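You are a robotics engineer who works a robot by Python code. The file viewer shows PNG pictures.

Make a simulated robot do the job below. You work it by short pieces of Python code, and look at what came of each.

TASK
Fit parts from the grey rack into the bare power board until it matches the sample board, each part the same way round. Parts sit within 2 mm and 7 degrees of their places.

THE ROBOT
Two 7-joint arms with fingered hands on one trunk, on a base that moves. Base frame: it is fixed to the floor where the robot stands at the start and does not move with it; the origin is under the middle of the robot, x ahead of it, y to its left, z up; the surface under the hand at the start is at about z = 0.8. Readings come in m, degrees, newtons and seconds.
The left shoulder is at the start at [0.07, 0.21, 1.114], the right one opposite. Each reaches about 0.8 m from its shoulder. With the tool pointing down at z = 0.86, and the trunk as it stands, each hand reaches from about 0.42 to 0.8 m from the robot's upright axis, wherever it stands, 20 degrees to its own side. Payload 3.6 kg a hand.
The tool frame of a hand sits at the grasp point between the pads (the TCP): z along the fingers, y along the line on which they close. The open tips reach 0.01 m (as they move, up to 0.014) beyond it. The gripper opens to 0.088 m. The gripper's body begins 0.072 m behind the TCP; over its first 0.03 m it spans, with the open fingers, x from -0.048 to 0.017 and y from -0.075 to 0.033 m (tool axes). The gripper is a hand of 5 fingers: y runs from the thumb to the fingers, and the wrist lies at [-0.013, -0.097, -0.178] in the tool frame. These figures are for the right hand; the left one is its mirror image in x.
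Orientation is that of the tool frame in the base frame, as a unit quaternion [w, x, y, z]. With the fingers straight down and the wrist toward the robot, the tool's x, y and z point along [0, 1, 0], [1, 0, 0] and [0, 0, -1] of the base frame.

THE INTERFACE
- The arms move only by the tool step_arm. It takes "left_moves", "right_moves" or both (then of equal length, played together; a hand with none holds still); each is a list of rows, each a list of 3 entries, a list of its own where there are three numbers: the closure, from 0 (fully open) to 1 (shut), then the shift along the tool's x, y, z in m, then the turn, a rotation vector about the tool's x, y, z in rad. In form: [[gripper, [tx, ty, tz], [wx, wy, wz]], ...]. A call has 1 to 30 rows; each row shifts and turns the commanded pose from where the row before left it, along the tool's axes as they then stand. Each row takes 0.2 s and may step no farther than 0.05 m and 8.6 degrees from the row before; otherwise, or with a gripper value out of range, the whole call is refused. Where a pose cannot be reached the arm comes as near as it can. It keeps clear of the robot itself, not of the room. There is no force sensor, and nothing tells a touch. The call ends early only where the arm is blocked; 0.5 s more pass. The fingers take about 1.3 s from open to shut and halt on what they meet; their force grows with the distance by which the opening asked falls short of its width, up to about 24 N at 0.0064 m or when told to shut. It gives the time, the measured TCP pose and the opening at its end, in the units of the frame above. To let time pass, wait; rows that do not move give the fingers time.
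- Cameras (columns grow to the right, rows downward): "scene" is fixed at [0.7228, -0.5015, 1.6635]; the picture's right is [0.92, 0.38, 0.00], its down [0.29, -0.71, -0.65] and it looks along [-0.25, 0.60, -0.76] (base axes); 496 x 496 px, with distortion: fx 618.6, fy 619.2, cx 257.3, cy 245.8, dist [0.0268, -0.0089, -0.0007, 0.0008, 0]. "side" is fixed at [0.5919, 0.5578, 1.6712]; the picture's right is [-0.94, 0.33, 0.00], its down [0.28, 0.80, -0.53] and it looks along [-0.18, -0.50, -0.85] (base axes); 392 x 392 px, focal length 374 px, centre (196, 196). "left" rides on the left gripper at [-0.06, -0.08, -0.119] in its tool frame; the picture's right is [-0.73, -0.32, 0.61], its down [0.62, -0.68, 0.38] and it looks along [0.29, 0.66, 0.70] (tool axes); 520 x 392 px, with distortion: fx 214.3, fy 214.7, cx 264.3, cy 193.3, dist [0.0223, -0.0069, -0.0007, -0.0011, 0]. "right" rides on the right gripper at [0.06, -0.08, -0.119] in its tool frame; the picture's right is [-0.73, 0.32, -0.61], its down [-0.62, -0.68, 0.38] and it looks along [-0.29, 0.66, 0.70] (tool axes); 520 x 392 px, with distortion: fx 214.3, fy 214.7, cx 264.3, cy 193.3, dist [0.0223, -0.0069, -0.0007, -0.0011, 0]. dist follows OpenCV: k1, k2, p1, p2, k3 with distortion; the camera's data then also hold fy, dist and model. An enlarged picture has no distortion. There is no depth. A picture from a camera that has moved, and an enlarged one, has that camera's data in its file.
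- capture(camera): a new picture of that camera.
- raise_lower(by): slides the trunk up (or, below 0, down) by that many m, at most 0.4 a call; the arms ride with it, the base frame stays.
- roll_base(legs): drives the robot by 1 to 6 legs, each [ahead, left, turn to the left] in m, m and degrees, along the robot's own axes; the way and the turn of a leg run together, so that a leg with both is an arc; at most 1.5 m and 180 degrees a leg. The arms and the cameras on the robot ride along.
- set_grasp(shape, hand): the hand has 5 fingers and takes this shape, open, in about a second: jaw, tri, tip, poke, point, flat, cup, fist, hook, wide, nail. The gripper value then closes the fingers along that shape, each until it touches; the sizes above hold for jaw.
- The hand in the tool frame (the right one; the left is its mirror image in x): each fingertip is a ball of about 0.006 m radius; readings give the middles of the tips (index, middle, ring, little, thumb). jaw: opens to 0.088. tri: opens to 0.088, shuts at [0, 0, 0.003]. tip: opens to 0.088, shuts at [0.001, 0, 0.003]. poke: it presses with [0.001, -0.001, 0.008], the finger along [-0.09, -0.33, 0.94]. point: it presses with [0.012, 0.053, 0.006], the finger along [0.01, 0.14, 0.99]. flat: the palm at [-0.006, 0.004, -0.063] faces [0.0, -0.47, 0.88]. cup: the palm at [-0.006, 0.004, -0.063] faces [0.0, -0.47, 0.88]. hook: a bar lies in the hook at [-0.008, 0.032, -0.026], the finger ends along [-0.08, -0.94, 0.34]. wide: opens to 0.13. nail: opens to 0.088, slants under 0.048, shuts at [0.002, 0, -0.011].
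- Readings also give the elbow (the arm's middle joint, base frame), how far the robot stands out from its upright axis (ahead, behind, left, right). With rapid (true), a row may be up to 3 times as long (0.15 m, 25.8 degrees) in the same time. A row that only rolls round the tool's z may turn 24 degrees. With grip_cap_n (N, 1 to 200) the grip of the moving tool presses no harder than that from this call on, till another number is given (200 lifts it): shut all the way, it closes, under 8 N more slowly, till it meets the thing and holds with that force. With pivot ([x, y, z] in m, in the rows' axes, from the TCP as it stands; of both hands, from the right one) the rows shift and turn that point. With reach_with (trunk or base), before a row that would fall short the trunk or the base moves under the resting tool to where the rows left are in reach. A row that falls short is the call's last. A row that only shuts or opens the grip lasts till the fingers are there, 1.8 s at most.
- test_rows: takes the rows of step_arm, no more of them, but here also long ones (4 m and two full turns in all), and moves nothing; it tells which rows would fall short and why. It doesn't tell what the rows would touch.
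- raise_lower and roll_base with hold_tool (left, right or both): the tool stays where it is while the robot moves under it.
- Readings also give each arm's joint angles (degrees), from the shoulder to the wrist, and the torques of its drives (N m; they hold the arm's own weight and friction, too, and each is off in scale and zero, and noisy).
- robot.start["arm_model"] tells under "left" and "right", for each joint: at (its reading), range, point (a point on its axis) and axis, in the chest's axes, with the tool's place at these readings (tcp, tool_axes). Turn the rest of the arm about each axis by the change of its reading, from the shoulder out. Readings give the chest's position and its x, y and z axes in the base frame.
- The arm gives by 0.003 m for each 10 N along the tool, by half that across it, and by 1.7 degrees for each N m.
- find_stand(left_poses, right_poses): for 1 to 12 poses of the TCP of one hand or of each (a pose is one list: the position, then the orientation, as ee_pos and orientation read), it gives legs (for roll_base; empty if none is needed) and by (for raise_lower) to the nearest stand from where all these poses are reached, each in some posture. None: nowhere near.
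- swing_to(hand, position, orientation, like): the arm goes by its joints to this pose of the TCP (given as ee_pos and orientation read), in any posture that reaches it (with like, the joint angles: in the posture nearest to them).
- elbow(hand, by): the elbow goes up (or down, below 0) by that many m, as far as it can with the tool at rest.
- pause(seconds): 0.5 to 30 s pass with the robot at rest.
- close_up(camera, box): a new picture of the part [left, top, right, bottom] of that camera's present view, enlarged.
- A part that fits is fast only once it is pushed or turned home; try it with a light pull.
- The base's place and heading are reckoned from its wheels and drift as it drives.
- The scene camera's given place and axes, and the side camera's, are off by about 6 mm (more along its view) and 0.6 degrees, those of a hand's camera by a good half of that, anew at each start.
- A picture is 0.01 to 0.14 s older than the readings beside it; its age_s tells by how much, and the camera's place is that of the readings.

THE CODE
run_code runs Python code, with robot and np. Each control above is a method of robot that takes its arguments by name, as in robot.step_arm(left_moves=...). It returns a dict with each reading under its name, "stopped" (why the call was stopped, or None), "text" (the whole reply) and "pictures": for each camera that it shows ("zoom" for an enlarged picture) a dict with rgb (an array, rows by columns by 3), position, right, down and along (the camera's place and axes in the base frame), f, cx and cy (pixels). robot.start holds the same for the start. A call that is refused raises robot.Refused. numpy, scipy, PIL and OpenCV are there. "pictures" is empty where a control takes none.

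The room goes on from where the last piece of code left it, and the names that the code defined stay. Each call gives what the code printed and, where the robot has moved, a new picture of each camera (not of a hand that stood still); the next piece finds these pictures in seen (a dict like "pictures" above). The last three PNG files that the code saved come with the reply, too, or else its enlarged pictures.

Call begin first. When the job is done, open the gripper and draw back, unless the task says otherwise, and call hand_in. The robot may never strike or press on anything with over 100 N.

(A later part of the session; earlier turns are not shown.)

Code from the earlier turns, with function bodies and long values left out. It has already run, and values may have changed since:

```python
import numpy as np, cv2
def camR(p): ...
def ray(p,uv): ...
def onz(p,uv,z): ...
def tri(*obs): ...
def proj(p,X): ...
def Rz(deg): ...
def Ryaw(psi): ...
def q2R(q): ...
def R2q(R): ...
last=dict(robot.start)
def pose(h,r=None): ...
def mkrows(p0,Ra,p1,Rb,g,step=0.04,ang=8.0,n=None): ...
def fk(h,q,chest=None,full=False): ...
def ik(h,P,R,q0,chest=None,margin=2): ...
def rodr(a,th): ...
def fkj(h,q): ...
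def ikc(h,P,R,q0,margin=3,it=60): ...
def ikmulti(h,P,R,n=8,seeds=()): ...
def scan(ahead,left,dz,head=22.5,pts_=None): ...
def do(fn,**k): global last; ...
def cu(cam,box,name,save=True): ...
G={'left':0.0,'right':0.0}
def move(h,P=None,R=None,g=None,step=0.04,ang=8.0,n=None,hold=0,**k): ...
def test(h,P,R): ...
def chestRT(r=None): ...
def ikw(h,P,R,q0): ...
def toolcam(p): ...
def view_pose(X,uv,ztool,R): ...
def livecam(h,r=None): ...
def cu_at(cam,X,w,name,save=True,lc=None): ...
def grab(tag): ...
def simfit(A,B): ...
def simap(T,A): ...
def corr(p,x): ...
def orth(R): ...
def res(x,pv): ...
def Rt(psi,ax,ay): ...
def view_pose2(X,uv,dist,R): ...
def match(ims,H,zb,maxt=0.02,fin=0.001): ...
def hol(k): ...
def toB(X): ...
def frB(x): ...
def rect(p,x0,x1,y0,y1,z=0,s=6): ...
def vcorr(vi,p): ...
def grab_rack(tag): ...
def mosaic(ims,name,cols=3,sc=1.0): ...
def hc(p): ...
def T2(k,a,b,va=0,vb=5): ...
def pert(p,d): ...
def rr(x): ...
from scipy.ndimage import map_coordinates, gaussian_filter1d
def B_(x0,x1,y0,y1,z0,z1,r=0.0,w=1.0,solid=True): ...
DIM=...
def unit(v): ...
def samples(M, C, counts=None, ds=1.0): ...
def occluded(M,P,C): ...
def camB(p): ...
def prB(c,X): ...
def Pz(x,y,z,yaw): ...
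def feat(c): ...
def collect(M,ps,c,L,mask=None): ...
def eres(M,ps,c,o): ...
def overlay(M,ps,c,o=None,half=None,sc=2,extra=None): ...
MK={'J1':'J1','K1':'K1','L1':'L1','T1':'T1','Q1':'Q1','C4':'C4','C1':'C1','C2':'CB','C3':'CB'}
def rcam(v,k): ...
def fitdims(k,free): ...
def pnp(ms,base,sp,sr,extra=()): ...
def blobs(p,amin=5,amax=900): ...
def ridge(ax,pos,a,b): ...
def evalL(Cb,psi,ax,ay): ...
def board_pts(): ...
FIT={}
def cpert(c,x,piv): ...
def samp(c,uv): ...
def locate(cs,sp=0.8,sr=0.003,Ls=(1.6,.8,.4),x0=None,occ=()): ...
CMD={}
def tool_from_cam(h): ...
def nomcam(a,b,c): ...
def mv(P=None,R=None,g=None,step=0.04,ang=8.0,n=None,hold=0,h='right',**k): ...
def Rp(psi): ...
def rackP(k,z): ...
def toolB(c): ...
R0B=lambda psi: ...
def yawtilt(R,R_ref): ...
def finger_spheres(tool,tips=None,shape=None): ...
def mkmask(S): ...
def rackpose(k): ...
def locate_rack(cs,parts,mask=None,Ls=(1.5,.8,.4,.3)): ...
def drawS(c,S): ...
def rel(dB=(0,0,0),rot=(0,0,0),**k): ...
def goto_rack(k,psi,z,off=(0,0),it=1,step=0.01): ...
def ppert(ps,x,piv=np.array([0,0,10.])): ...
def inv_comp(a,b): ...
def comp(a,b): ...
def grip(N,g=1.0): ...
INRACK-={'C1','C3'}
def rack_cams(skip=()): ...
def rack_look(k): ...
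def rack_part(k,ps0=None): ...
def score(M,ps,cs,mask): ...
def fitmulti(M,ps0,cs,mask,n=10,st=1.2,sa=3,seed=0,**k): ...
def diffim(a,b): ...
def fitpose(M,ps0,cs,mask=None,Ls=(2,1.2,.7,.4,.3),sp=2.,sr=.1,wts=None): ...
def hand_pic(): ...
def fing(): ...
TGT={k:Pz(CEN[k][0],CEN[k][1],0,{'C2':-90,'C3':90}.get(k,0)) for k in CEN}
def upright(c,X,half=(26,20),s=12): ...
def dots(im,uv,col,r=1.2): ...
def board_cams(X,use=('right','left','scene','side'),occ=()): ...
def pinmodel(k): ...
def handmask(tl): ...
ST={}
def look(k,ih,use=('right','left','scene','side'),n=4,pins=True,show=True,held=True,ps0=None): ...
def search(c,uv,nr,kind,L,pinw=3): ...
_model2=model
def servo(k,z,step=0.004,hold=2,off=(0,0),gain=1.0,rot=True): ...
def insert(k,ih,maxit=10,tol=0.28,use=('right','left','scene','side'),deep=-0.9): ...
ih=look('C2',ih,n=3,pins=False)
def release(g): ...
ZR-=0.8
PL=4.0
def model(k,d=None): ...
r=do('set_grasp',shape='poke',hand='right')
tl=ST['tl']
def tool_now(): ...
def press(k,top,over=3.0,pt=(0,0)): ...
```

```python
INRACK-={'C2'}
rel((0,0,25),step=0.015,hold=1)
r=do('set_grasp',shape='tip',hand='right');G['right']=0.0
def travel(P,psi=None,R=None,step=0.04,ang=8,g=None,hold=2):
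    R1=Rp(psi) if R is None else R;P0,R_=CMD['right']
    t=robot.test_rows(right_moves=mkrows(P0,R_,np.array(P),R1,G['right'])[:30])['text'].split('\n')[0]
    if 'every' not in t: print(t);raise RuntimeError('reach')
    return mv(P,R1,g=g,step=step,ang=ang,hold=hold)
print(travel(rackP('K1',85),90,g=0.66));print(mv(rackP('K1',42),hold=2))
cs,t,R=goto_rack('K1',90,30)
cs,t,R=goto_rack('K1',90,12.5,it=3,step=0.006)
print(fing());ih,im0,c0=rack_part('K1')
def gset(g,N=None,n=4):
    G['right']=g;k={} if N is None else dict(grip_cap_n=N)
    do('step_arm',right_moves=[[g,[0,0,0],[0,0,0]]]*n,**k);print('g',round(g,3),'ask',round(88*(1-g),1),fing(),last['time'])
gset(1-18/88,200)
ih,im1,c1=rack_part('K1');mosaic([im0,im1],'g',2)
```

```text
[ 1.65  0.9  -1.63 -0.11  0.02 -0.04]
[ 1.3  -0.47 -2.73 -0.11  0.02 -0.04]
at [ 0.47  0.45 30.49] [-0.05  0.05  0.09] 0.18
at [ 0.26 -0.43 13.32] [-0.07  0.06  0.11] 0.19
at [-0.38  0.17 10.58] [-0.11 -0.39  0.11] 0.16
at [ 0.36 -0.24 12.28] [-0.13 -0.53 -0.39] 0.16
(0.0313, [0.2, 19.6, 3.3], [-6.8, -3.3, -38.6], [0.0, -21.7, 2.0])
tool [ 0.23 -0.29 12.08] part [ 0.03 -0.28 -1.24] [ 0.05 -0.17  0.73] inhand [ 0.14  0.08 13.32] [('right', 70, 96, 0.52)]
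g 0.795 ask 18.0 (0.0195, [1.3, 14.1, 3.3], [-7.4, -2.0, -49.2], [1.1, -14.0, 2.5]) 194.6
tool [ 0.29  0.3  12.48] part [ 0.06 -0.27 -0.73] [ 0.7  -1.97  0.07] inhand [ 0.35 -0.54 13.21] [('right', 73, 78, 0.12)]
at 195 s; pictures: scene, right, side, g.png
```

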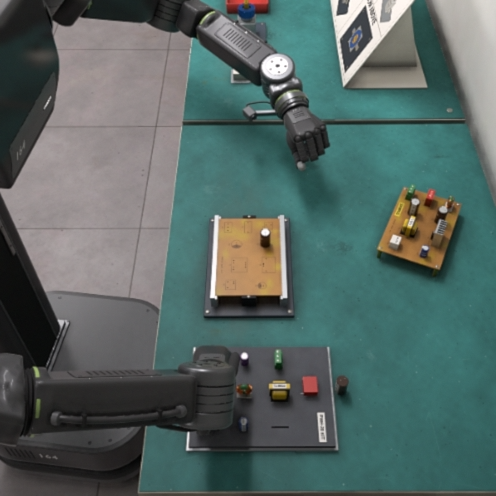

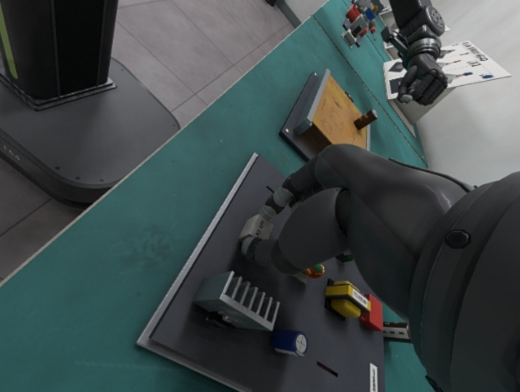

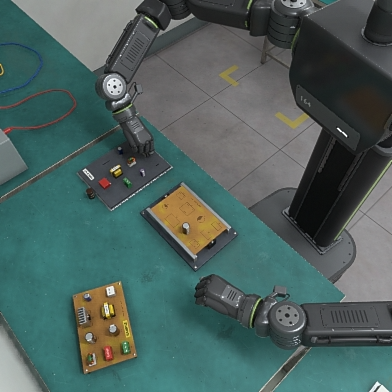

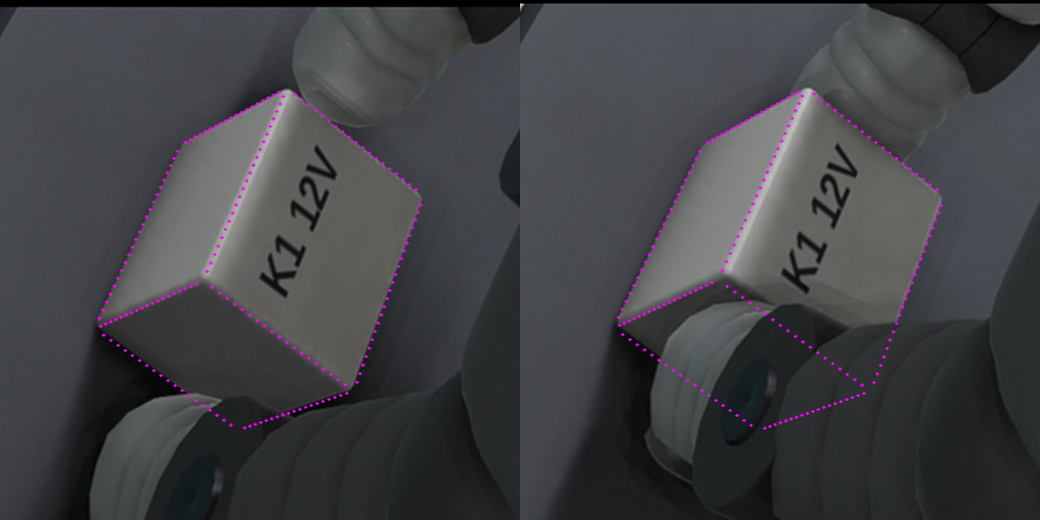

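```python
rel((0,0,3.5),step=0.0012,hold=2);ih,im2,c2=rack_part('K1',ih);print(fing())
do('pause',seconds=5);ih,im3,c3=rack_part('K1',ih);print(fing())
mosaic([diffim(c1['rgb'],c2['rgb']),diffim(c2['rgb'],c3['rgb'])],'g',2)
```

```text
tool [-0.23 -0.48 17.58] part [-0.18 -1.61  4.21] [ 0.39 -1.81 -0.33] inhand [-0.05 -1.09 13.37] [('right', 72, 75, 0.11)]
(0.0144, [0.5, 15.0, 3.2], [-6.9, -2.7, -42.3], [-0.1, -14.9, 3.7])
tool [-0.25 -0.49 17.53] part [-0.31 -1.    4.34] [ 3.01 -1.18  0.02] inhand [ 0.05 -0.48 13.19] [('right', 72, 76, 0.15)]
(0.0174, [-0.4, 14.8, 3.4], [-8.3, -2.8, -40.5], [-0.1, -14.9, 3.7])
at 201 s; pictures: scene, right, side, g.png
```

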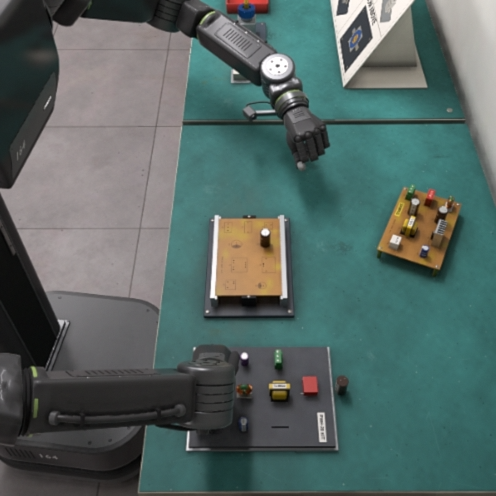

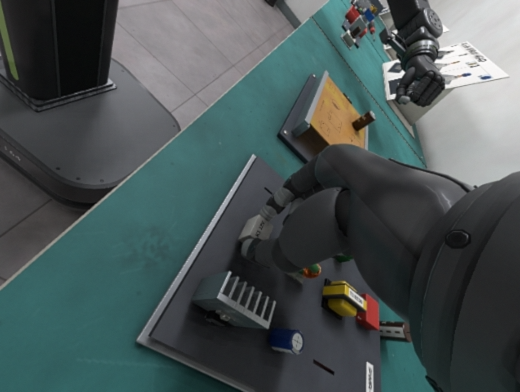

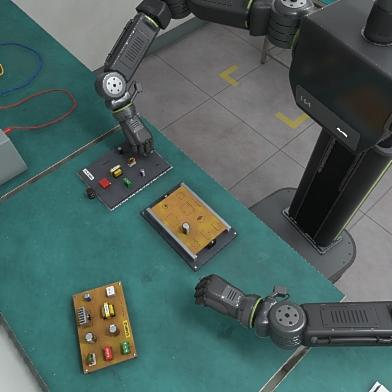

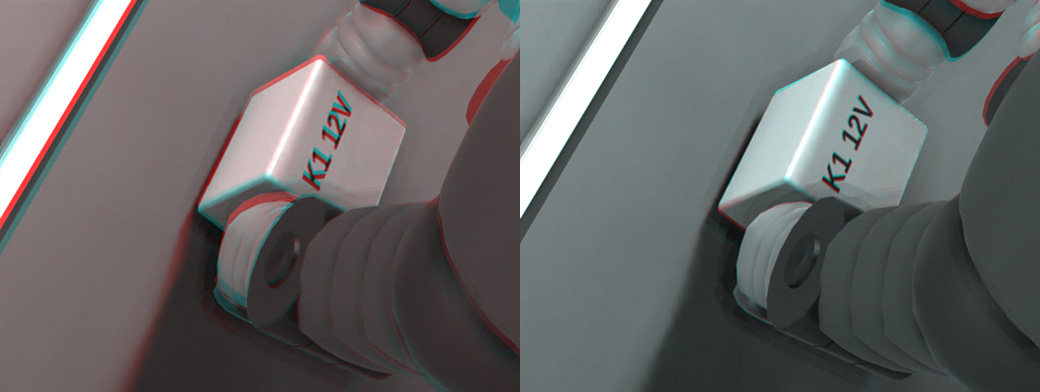

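```python
def held(): 
    if last['right_finger_gap']<0.002: raise RuntimeError('lost')
rel((0,0,36),step=0.007);a=hand_pic();print(fing())
P=frB([-28,-60,12.5+20]);P0,R_=CMD['right']
print(travel((P0+P)/2,45,step=0.012,ang=5,hold=0),fing())
print(travel(P,-10,step=0.012,ang=5,hold=0),fing())
print(travel(P,-90,step=0.012,ang=5,hold=2),fing(),last['right_joint angles'])
INRACK-={'K1'}
ih=look('K1',ih,n=6);print(ih[0])
```

```text
(0.0174, [-0.4, 14.8, 3.4], [-8.3, -2.8, -40.5], [-0.1, -14.9, 3.7])
[ 1.13  0.51 -2.1   0.1  -0.06 -0.01] (0.0174, [-0.4, 14.8, 3.4], [-8.3, -2.8, -40.5], [-0.1, -14.9, 3.7])
[ 0.1  -0.23 -1.43 -0.21  0.15  0.28] (0.0174, [-0.4, 14.8, 3.4], [-8.3, -2.8, -40.5], [-0.1, -14.9, 3.7])
[-0.18 -0.11 -1.33 -0.56  0.11 -0.04] (0.0174, [-0.4, 14.8, 3.4], [-8.3, -2.8, -40.5], [-0.1, -14.9, 3.7]) [113.8, 5.9, -138.9, 105.1, 98.1, -78.3, 168.2]
K1 pos [ 0.44 -0.33 17.  ] rot [-1.55  0.13  1.97] tips [ 0.37 -0.44 12.94] max 0.65 gap 0.0174 t 212.9
    [('right', 38, 60, 0.74), ('left', 66, 81, 0.31), ('scene', 26, 33, 0.57), ('side', 49, 51, 0.39)] [128, 123, 121, 120, 120, 103] {'right': ((386, 0.04), [0.2, 1.2, -0.2]), 'left': ((500, 0.05), [1.2, 0.5, -0.4])}
[-0.6254  0.5196 15.1485]
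at 213 s; pictures: scene, right, side, g.png
```

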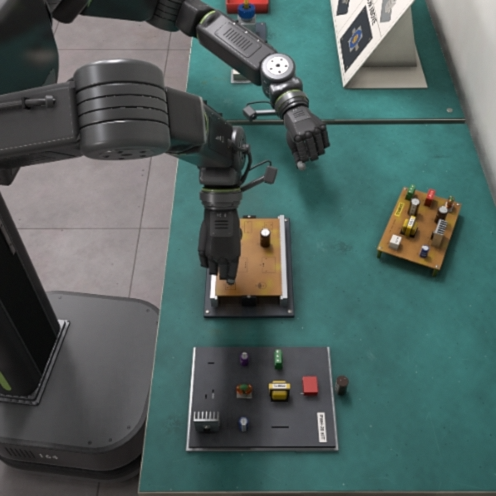

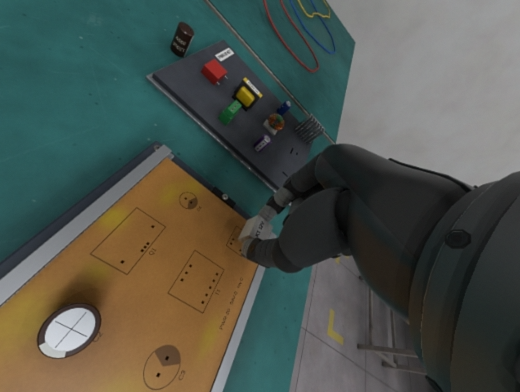

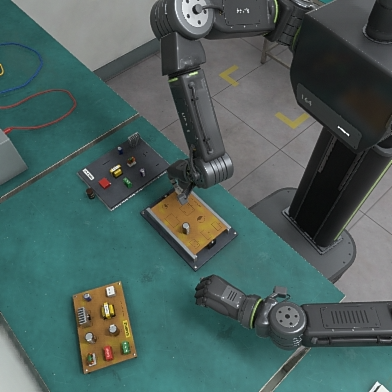

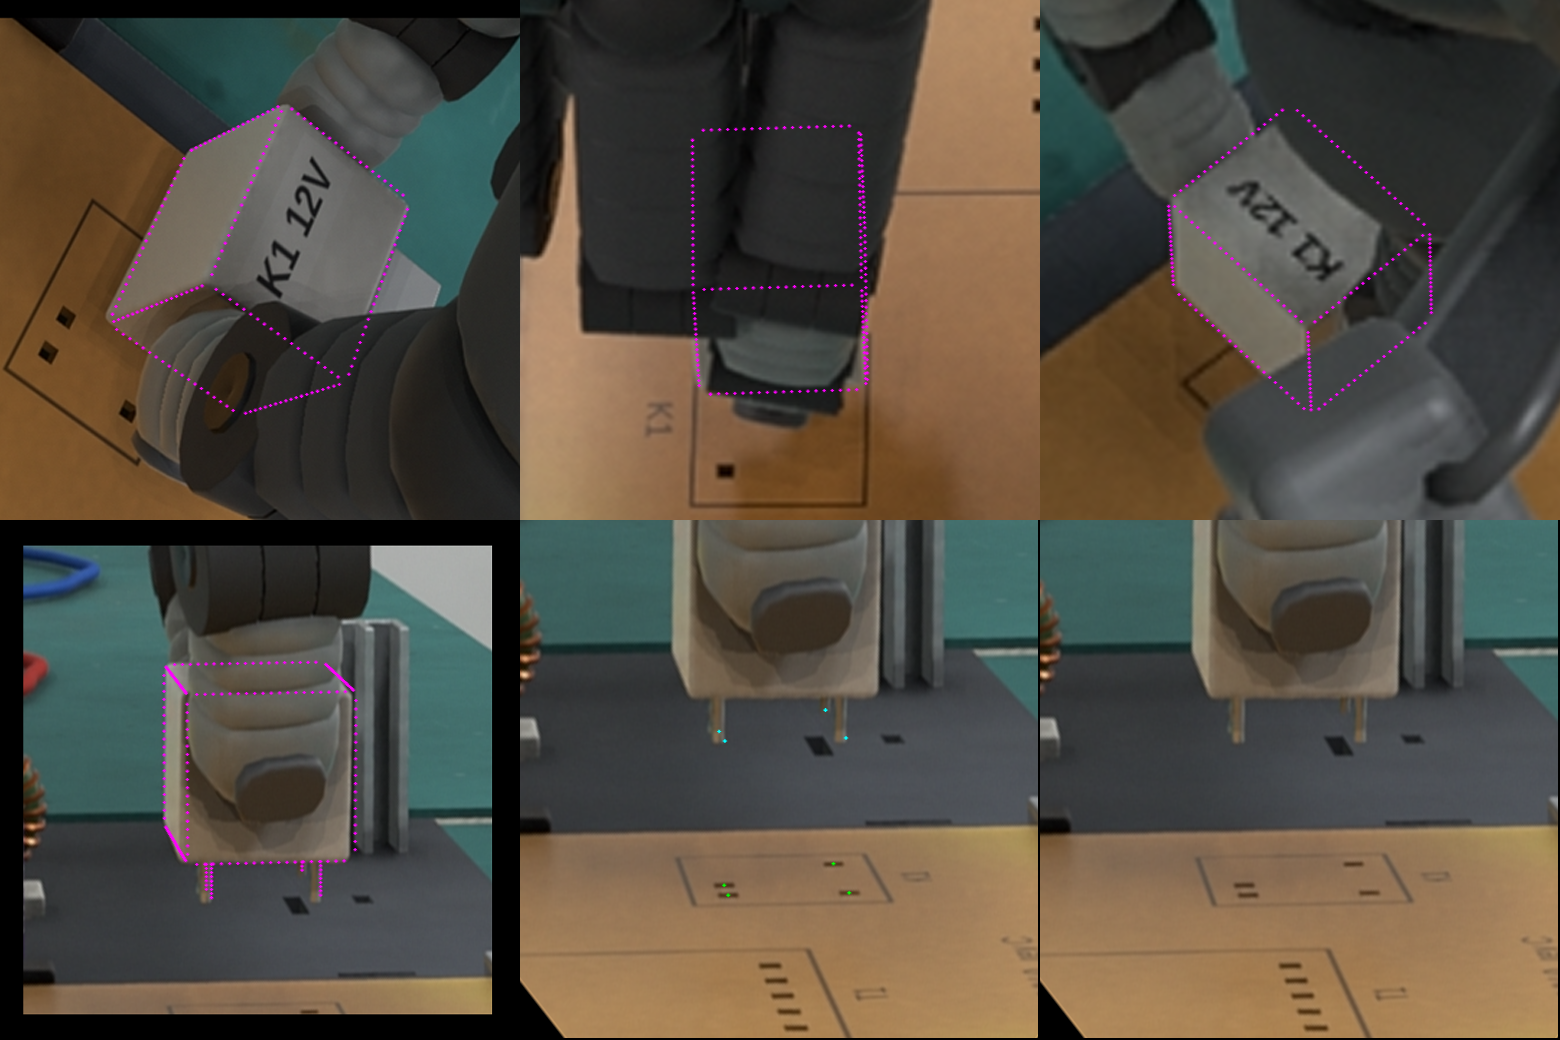

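```python
from scipy.ndimage import uniform_filter1d
def search(c,uv,nr,kind,L,pinw=3):
    F=feat(c);pxmm=pinw/0.7;ex=6+np.ceil(1.2*pxmm);s=np.arange(-L-ex,L+ex+.01,.5);tg=np.stack([-nr[:,1],nr[:,0]],1);prof=0
    for o in(-2,-1,0,1,2):
        q=(uv[:,None]+s[None,:,None]*nr[:,None]+o*tg[:,None]-.5).astype(np.float32)
        prof=prof+cv2.remap(F,q[...,0],q[...,1],cv2.INTER_LINEAR,borderMode=cv2.BORDER_REPLICATE)/5
    g=np.linalg.norm(gaussian_filter1d(prof,1.6,axis=1,order=1),axis=2)*2
    if (kind==1).any(): g=np.where(kind[:,None]==1,gaussian_filter1d(prof.mean(2),2.2,axis=1,order=2)*8,g)
    if (kind==2).any():
        d=gaussian_filter1d(prof,1.4,axis=1,order=1)*2;n=max(1,int(round(0.4*pxmm*2)))
        a=np.roll(d,n,1);b=np.roll(d,-n,1);gp=gaussian_filter1d(np.sqrt(np.clip(-(a*b).sum(2),0,None)),1,axis=1)*1.5
        g=np.where(kind[:,None]==2,gp,g)
    pk=np.zeros_like(g,bool);pk[:,1:-1]=(g[:,1:-1]>=g[:,2:])&(g[:,1:-1]>g[:,:-2]);pk&=np.abs(s)<=L
    sc=np.where(pk,np.sqrt(np.clip(g,0,1.0))*np.exp(-.5*(s/(L*.6))**2),0);j=np.clip(sc.argmax(1),1,len(s)-2);i=np.arange(len(uv))
    a,b,cc=g[i,j-1],g[i,j],g[i,j+1];off=s[j]+.5*np.clip(.5*(a-cc)/np.minimum(a-2*b+cc,-1e-9),-1,1)
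    return off,np.where(sc.max(1)>0,np.clip((b-0.07)/0.3,0,1),0)
def finger_spheres(tool,tips=None,shape=None):
    t,R=tool;tips=np.array(last['right_fingertips'] if tips is None else tips)*1000;S=[]
    for i in((0,1) if (shape or last['right_shape'])=='tri' else (0,)):
        for dz,dy,r in[(0,0,6.6),(-4,1,6.9),(-8,2.5,7.1),(-12,4,7.5),(-17,6,8),(-23,8,9),(-31,10,10),(-40,12,11)]: S.append(np.r_[tips[i]+[0,dy,dz],r])
    for dz,dy,r in[(0,0,6.6),(-4,-1.5,7.2),(-8,-3,8),(-12,-5,9),(-17,-6.5,9.5),(-23,-8,11),(-31,-9,13),(-42,-11,17)]: S.append(np.r_[tips[4]+[0,dy,dz],r])
    S=np.array(S);S[:,:3]=S[:,:3]@R.T+t;return S
def handmask(tl):
    S=finger_spheres(tl);t,R=tl
    ex=np.array([[-8,-3,-40,9],[-8,10,-36,10],[-8,24,-42,11],[-21,-5,-47,10],[-31,-7,-52,10],[-21,12,-42,11],[-33,8,-48,11],[-21,25,-55,13],[-35,20,-62,13],[-5,20,-60,16],[8,20,-60,14],[-15,0,-85,35],[0,-25,-65,22],[-13,-30,-110,42]],float)
    ex[:,:3]=ex[:,:3]@R.T+t;m1=mkmask(np.vstack([S,ex]));cb=np.array([[62,-86,-127,19.],[45,-88,-150,14],[25,-90,-165,16],[-13,-65,-145,42],[-13,-97,-178,50]]);cb[:,:3]=cb[:,:3]@R.T+t;m2=mkmask(cb)
    others=[(model(MK[j]),FIT[j]) for j in FIT if j!=ST.get('cur')]
    def m(c,X):
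        o=m1(c,X)
        if c['cam']!='right': o=o|m2(c,X)
        for M,(t_,R_) in others: o=o|occluded(M,(X-t_)@R_,R_.T@(c['C']-t_))
        return o
    return m
def found(M,pp,c,mask,half=20):
    o=collect(M,pp,c,.4,mask);return overlay2(c,pp[0]+pp[1]@[0,0,7],half,[(o['uv'],(255,0,255)),(o['tgt'][o['w']>.2],(0,255,0))] if o else [])
def overlay2(c,X,half,sets):
    ce=prB(c,X[None])[0];hf=half*c['f']/np.linalg.norm(X-c['C']);k=260/hf;A=np.array([[k,0,260-k*ce[0]+.5*k-.5],[0,k,260-k*ce[1]+.5*k-.5]]);im=cv2.warpAffine(c['rgb'],A,(520,520),flags=cv2.INTER_CUBIC)
    for uv,col in sets: dots(im,(uv-ce)*k+260,col,1.1)
    return im
ST['cur']='K1';C=ST['C'];mask=handmask(ST['tl']);cs=[C[n] for n in('right','left','side')]
for z0 in(0,.3,.6):
    d=DIM['K1'];M=[B_(-d['a'],d['a'],-d['b'],d['b'],z0,d['h'],d['r'])]+pinmodel('K1')
    pp,st,sc=fitmulti(M,ST['pp'],cs,mask,n=6,st=.5,sa=2);print(z0,(pp[0]-TGT['K1'][0]).round(2),yawtilt(pp[1],np.eye(3)).round(2),st,sc)
    if z0==.3: mosaic([found(M,pp,c,mask) for c in cs],'g',3)
```

```text
0 [ 0.86 -0.03 17.12] [-1.63 -1.1   0.19] [('right', 51, 78, 0.62), ('left', 92, 99, 0.32), ('side', 25, 27, 0.38)] [133, 133, 117, 116, 116, 67]
0.3 [ 0.85 -0.15 16.88] [-1.77 -1.02  0.12] [('right', 51, 68, 0.38), ('left', 93, 99, 0.22), ('side', 26, 27, 0.4)] [156, 156, 137, 137, 137, 61]
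0.6 [ 0.84 -0.3  16.56] [-1.66 -1.04  0.07] [('right', 45, 53, 0.28), ('left', 98, 107, 0.22), ('side', 25, 26, 0.49)] [152, 152, 135, 135, 135, 61]
at 213 s; pictures: g.png
```

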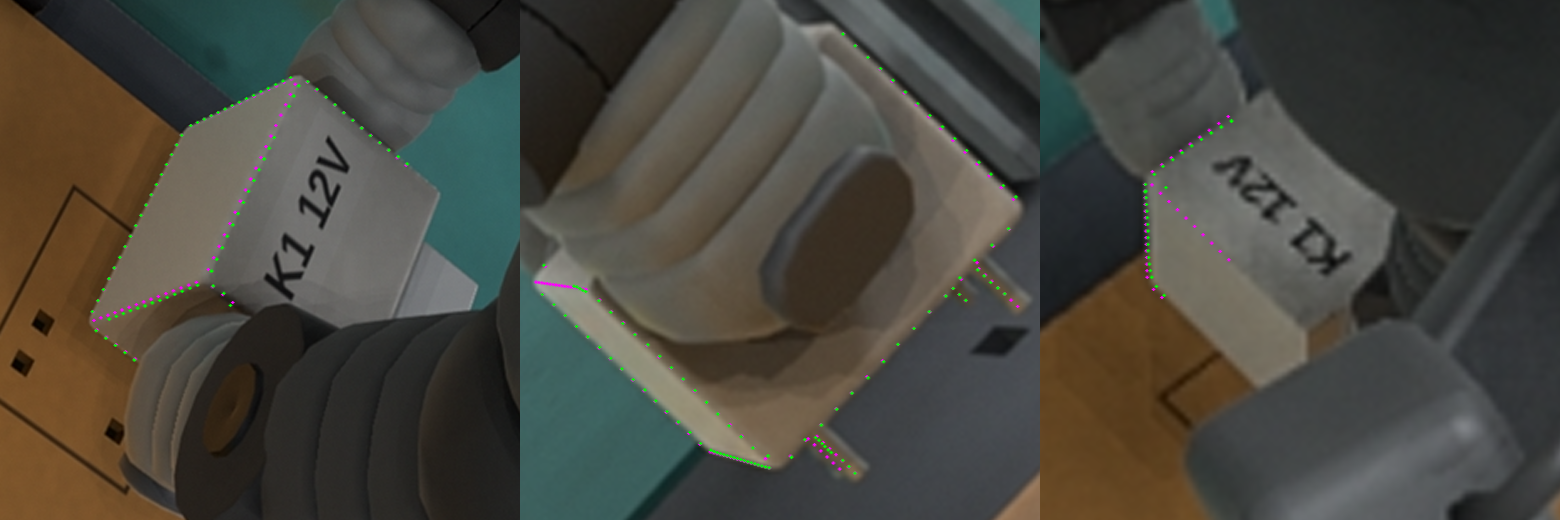

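```python
_model3=model
def model(k,d=None):
    M=_model3(k,d)
    for m in M:
        if m[0]=='box' and m[1][2]==0: m[1][2]=0.45
    return M
def handmask(tl):
    S=finger_spheres(tl);t,R=tl
    ex=np.array([[-8,-3,-40,9],[-8,10,-36,10],[-8,24,-42,11],[-21,-5,-47,10],[-31,-7,-52,10],[-21,12,-42,11],[-33,8,-48,11],[-21,25,-55,13],[-35,20,-62,13],[-5,20,-60,16],[8,20,-60,14],[-15,0,-85,35],[0,-25,-65,22],[-13,-30,-110,42],[60,-84,-125,15.],[45,-88,-150,12],[25,-90,-165,16],[-13,-65,-145,42],[-13,-97,-178,50]],float)
    ex[:,:3]=ex[:,:3]@R.T+t;m1=mkmask(S);m2=mkmask(ex)
    others=[(model(MK[j]),FIT[j]) for j in FIT if j!=ST.get('cur')]
    def m(c,X):
        o=m1(c,X)
        if c['cam']!='right': o=o|m2(c,X)
        else:
            q=(X-c['C'])@c['R'];u=264.3+214.3*q[:,0]/q[:,2];o=o|(u>277)
        for M,(t_,R_) in others: o=o|occluded(M,(X-t_)@R_,R_.T@(c['C']-t_))
        return o
    return m
U3=('right','left','side')
ih=look('K1',ST['ih'],U3,n=6,show=False)
servo('K1',PL+2.5);ih=look('K1',ih,U3,n=4)
```

```text
K1 pos [ 0.82 -0.28 16.68] rot [-1.74 -0.92  0.  ] tips [ 0.88 -0.41 12.62] max 0.88 gap 0.0174 t 212.9
K1 pos [ 0.34 -0.83  4.98] rot [-0.14 -0.33  0.07] tips [ 0.36 -0.84  0.97] max 0.85 gap 0.0174 t 213.9
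    [('right', 46, 60, 0.3), ('left', 98, 101, 0.25), ('side', 25, 26, 0.53)] [156, 156, 156, 69] {'right': ((426, 0.06), [0.9, 0.4, 1.2]), 'left': ((534, 0.04), [1.2, 0.5, -0.5])}
at 214 s; pictures: scene, right, side, g.png
```

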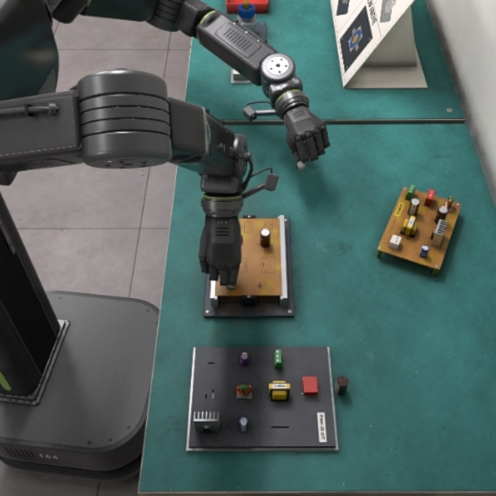

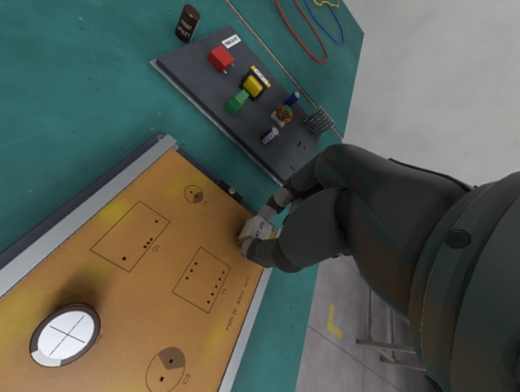

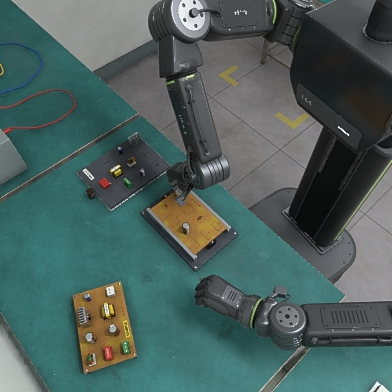

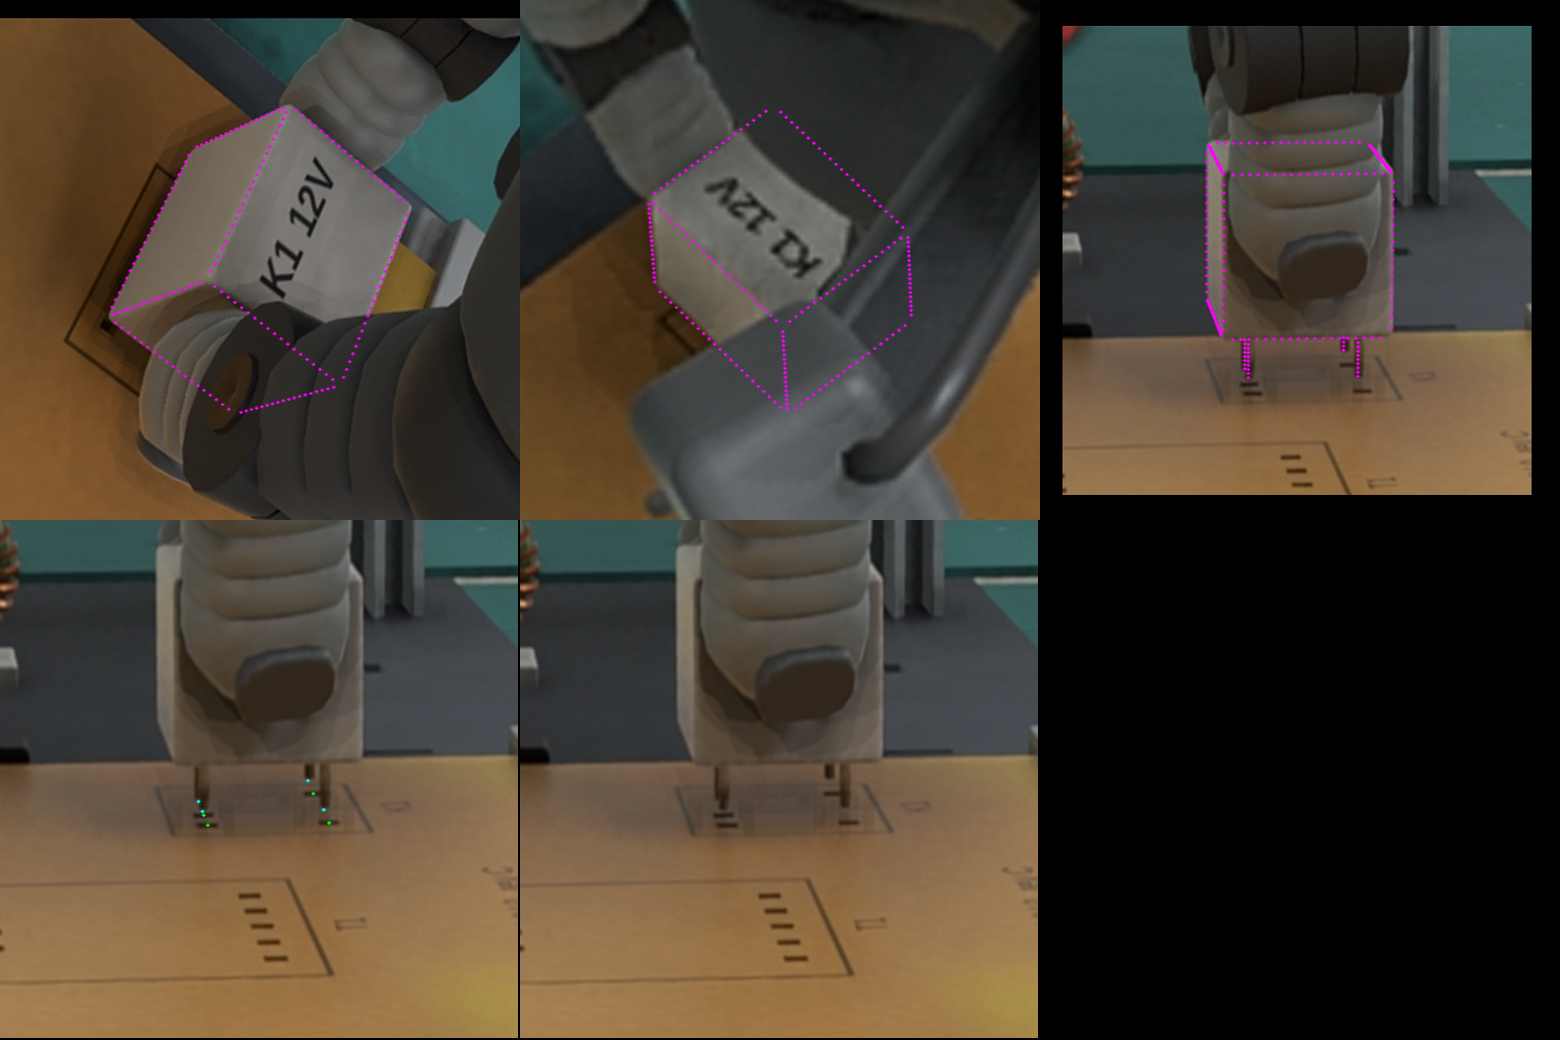

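```python
PL=3.8;ih=look('K1',ih,U3,n=2,show=False)
ih,ok=insert('K1',ih,use=U3,maxit=12);ih=look('K1',ih,U3,n=2)
```

```text
K1 pos [ 0.35 -0.83  4.98] rot [-0.18 -0.38  0.08] tips [ 0.37 -0.84  1.18] max 0.85 gap 0.0174 t 213.9
lat K1 pos [-0.42 -0.42  5.15] rot [-0.2  -0.47  0.02] tips [-0.39 -0.43  1.34] max 0.43 gap 0.0174 t 214.4
lat K1 pos [-0.44  0.48  4.74] rot [-0.18 -0.52  0.07] tips [-0.41  0.47  0.93] max 0.48 gap 0.0174 t 215.1
lat K1 pos [-0.37  0.12  4.25] rot [-0.2  -0.35  0.1 ] tips [-0.35  0.11  0.44] max 0.36 gap 0.0174 t 215.6
lat K1 pos [ 0.49 -0.09  4.67] rot [-0.5  -0.47  0.21] tips [ 0.52 -0.13  0.85] max 0.55 gap 0.0174 t 216.1
lat K1 pos [ 0.74 -0.17  4.78] rot [-0.31 -0.44  0.06] tips [ 0.77 -0.19  0.96] max 0.77 gap 0.0174 t 216.6
lat K1 pos [ 0.17 -0.32  4.42] rot [-0.3  -0.5   0.17] tips [ 0.19 -0.34  0.61] max 0.36 gap 0.0174 t 217.2
lat K1 pos [-0.1  -0.01  4.52] rot [-0.37 -0.4   0.14] tips [-0.07 -0.03  0.71] max 0.08 gap 0.0174 t 217.7
down K1 pos [ 0.11 -0.14  3.28] rot [-0.83 -0.33  0.33] tips [ 0.12 -0.2  -0.55] max 0.23 gap 0.0174 t 218.2
down K1 pos [ 0.11 -0.18  2.81] rot [-0.41 -0.16  0.21] tips [ 0.12 -0.21 -1.  ] max 0.23 gap 0.0174 t 218.7
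entered
K1 pos [0.16 0.06 3.  ] rot [ 0.68 -0.33  0.31] tips [ 0.17  0.1  -0.78] max 0.21 gap 0.0174 t 218.7
    [('right', 51, 69, 0.53), ('left', 89, 100, 0.38), ('side', 25, 28, 0.53)] [143, 132] {'right': ((402, 0.06), [1.8, -0.3, -0.2]), 'left': ((521, 0.04), [1.2, 0.5, -0.5])}
at 219 s; pictures: scene, side, g.png
```

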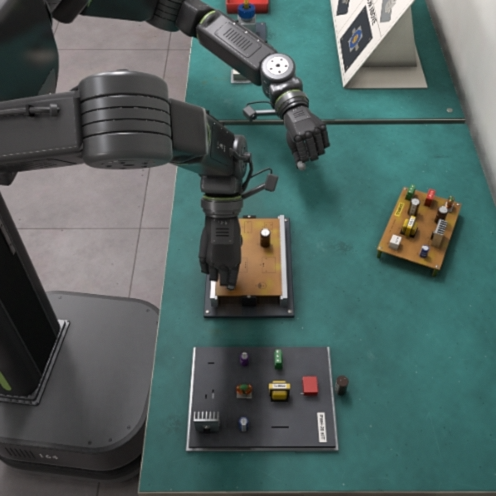

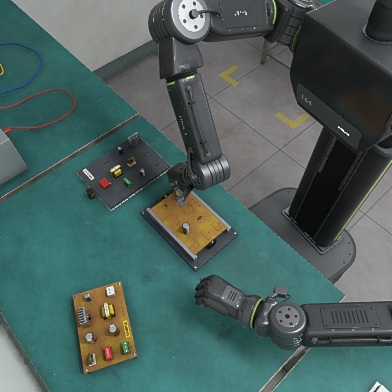

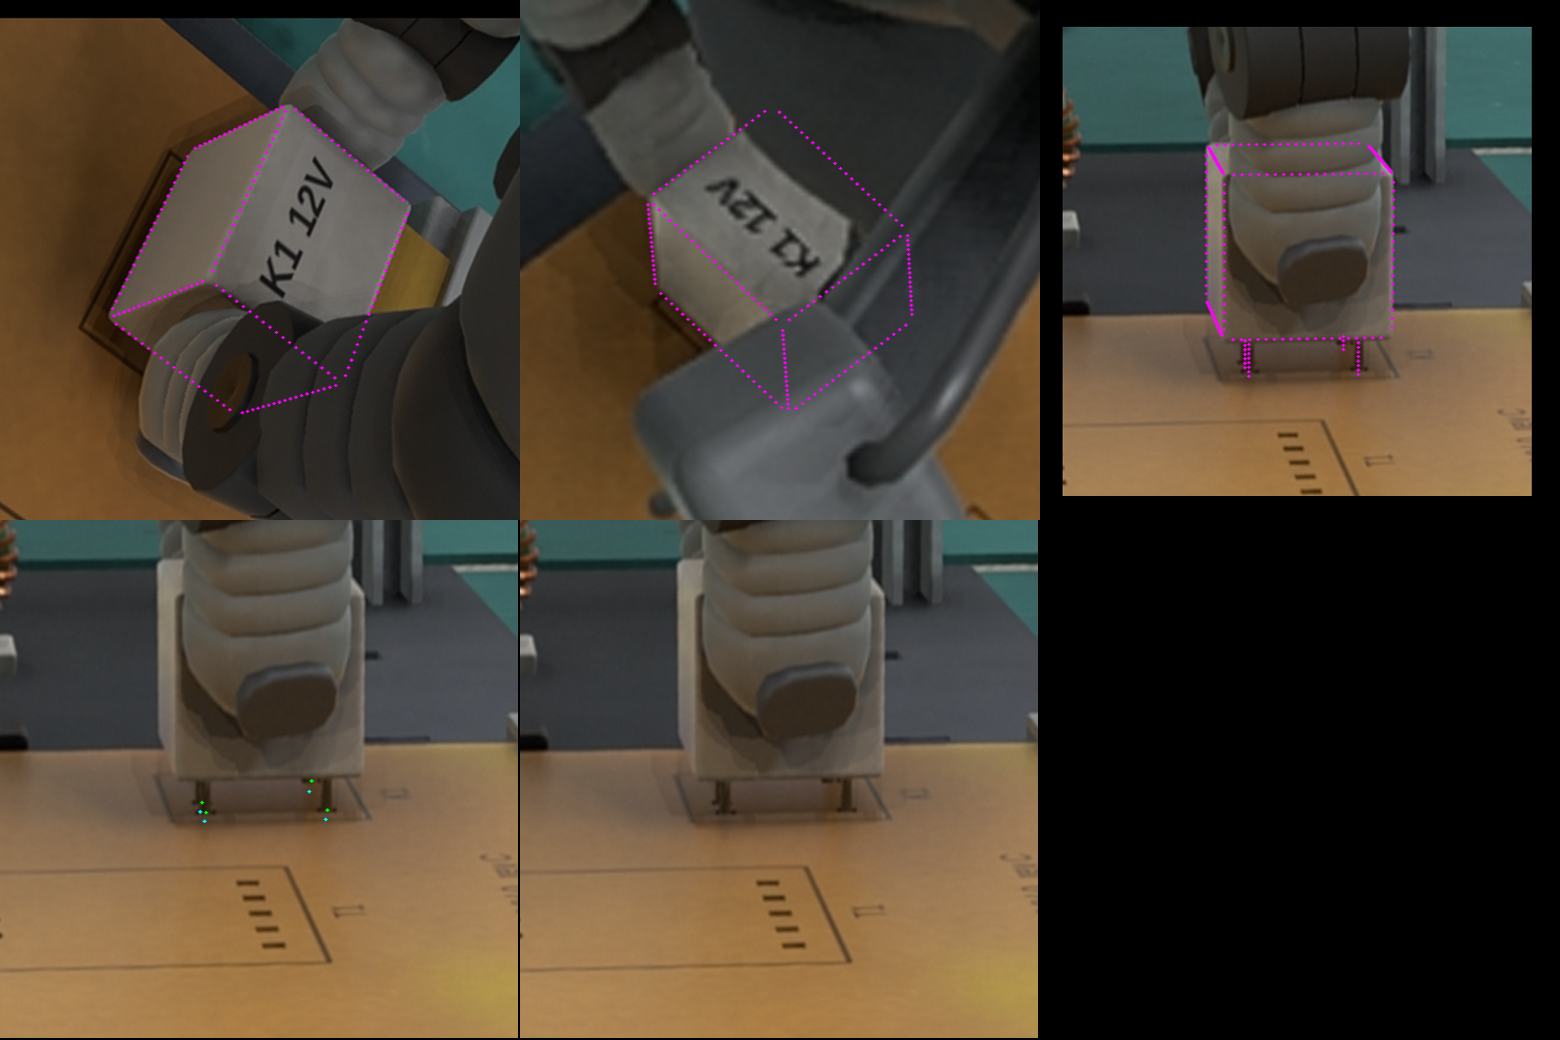

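```python
def seat(k,ih,use):
    for i in range(4):
        z=ST['pp'][0][2]
        if z<0.35: break
        m=(ST['pp'][0]-TGT[k][0])
        rel((-m[0]*.5,-m[1]*.5,-min(z+0.3,2.2)),n=2,hold=1)
        p=ST['pp'];z2=max(z-min(z+.3,2.2),-.2);ih=look(k,ih,use,n=3,pins=False,show=False,ps0=(np.r_[p[0][:2],z2],p[1]))
        if ST['pp'][0][2]>z-0.15 and i>0: print('no progress');break
    return ih
def letgo(k,g,use,up=28):
    release(g);look(k,None,use,n=3,pins=False,show=False,ps0=TGT[k])
    rel((0,0,up),step=0.007,hold=2)
    look(k,None,n=3,pins=False,ps0=ST['pp']);FIT[k]=ST['pp'];ST['cur']=None
ih=seat('K1',ih,U3)
if ST['pp'][0][2]<0.8: letgo('K1',0.68,U3)
```

```text
K1 pos [-0.56 -0.07  0.54] rot [-1.1  -0.94  0.38] tips [-0.51 -0.14 -3.29] max 0.54 gap 0.0174 t 219.4
K1 pos [-0.43  0.1  -0.04] rot [-1.35 -1.32  0.42] tips [-0.36  0.01 -3.88] max 0.39 gap 0.0174 t 220.1
(0.0272, [-0.6, 20.4, 2.5], [-8.5, -3.0, -39.9], [-0.1, -21.1, 3.4])
K1 pos [-0.29  0.22 -0.22] rot [-0.55  0.02 -0.26] tips [-0.28  0.19 -4.04] max 0.31 gap 0.0272 t 222.3
K1 pos [-0.29  0.38 -0.07] rot [-0.06 -0.23  0.32] tips [-0.28  0.37 -3.87] max 0.4 gap 0.0272 t 223.7
    [('right', 108, 129, 0.47), ('left', 108, 139, 0.31), ('scene', 56, 101, 0.84)] [218, 218, 184] {'right': ((321, 0.05), [0.3, 1.5, 1.2]), 'left': ((473, 0.04), [0.9, 0.3, -0.5])}
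at 224 s; pictures: scene, right, side, g.png
```

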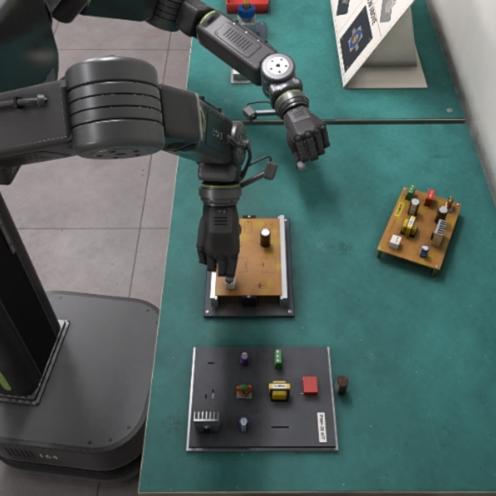

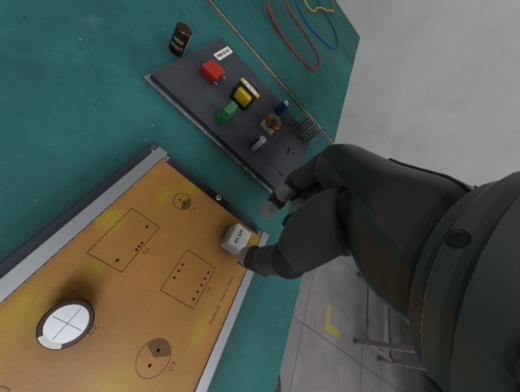

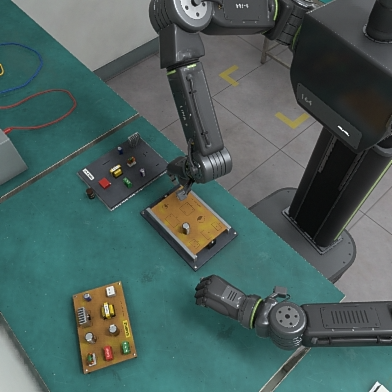

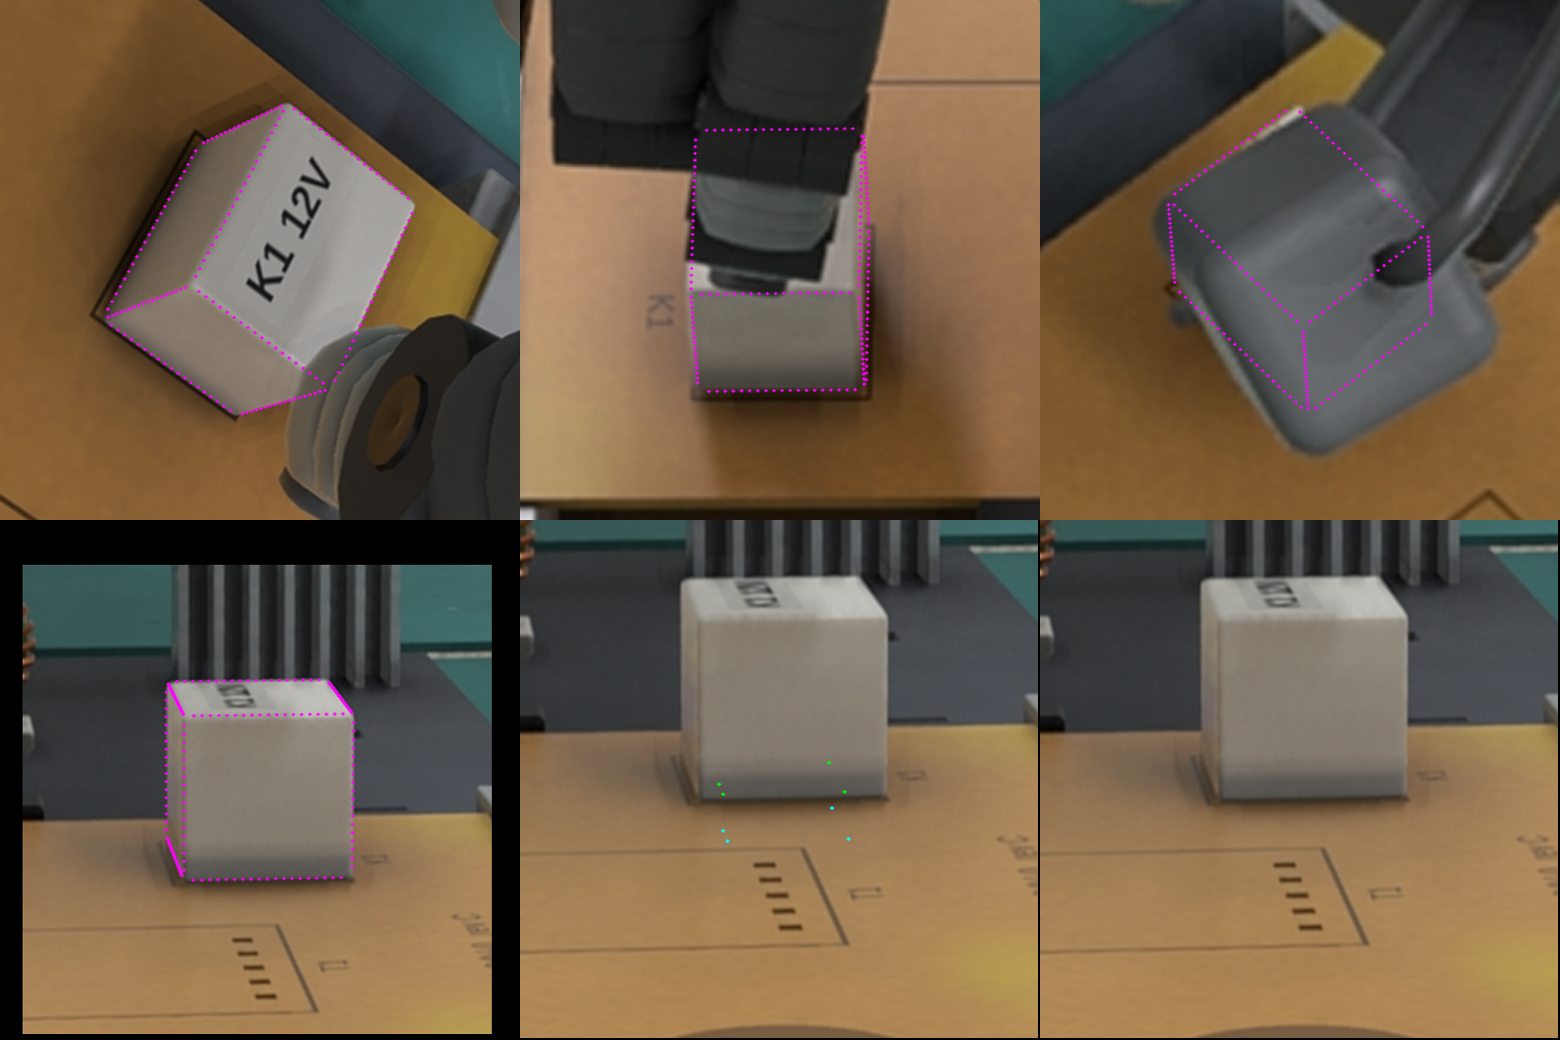

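```python
DIM['T1'].update(ba=12.,bb=10.3,bz0=6.,bz1=20.5,br=2.8)
_model4=model
def model(k,d=None):
    M=_model4(k,d);d=d or DIM[k]
    if k=='T1': M[2]=B_(-d['ba'],d['ba'],-d['bb'],d['bb'],d['bz0'],d['bz1'],d['br'],.8)+('sil',)
    return M
_s0=samples
def samples(M,C,counts=None,ds=1.0):
    out=_s0([m[:6] if m[0]=='box' else m for m in M],C,counts,ds)
    P,T,K,W,rec=out
    W=np.where(np.isclose(W,.8*.35),0,W)   # no crease lines on the round bobbin
    return P,T,K,W,rec
DIM['T1'].update(ba=12.,bb=10.,bz0=6.,bz1=20.,br=2.8)
x,im=fitdims('T1',['ba','bb','bz0','bz1','br']);DIM['T1'].update(dict(zip(['ba','bb','bz0','bz1','br'],map(float,x[3:]))))
x,im=fitdims('T1',['ba','bb','bz0','bz1','br']);DIM['T1'].update(dict(zip(['ba','bb','bz0','bz1','br'],map(float,x[3:]))))
mosaic(im,'g',4,.8)
```

```text
T1 [  47.17 -246.12   90.11] {'ba': np.float64(12.16), 'bb': np.float64(10.94), 'bz0': np.float64(4.52), 'bz1': np.float64(20.02), 'br': np.float64(5.09)} 0.2
T1 [  47.17 -246.12   90.11] {'ba': np.float64(12.17), 'bb': np.float64(10.95), 'bz0': np.float64(4.52), 'bz1': np.float64(20.02), 'br': np.float64(5.1)} 0.2
at 224 s; pictures: g.png
```

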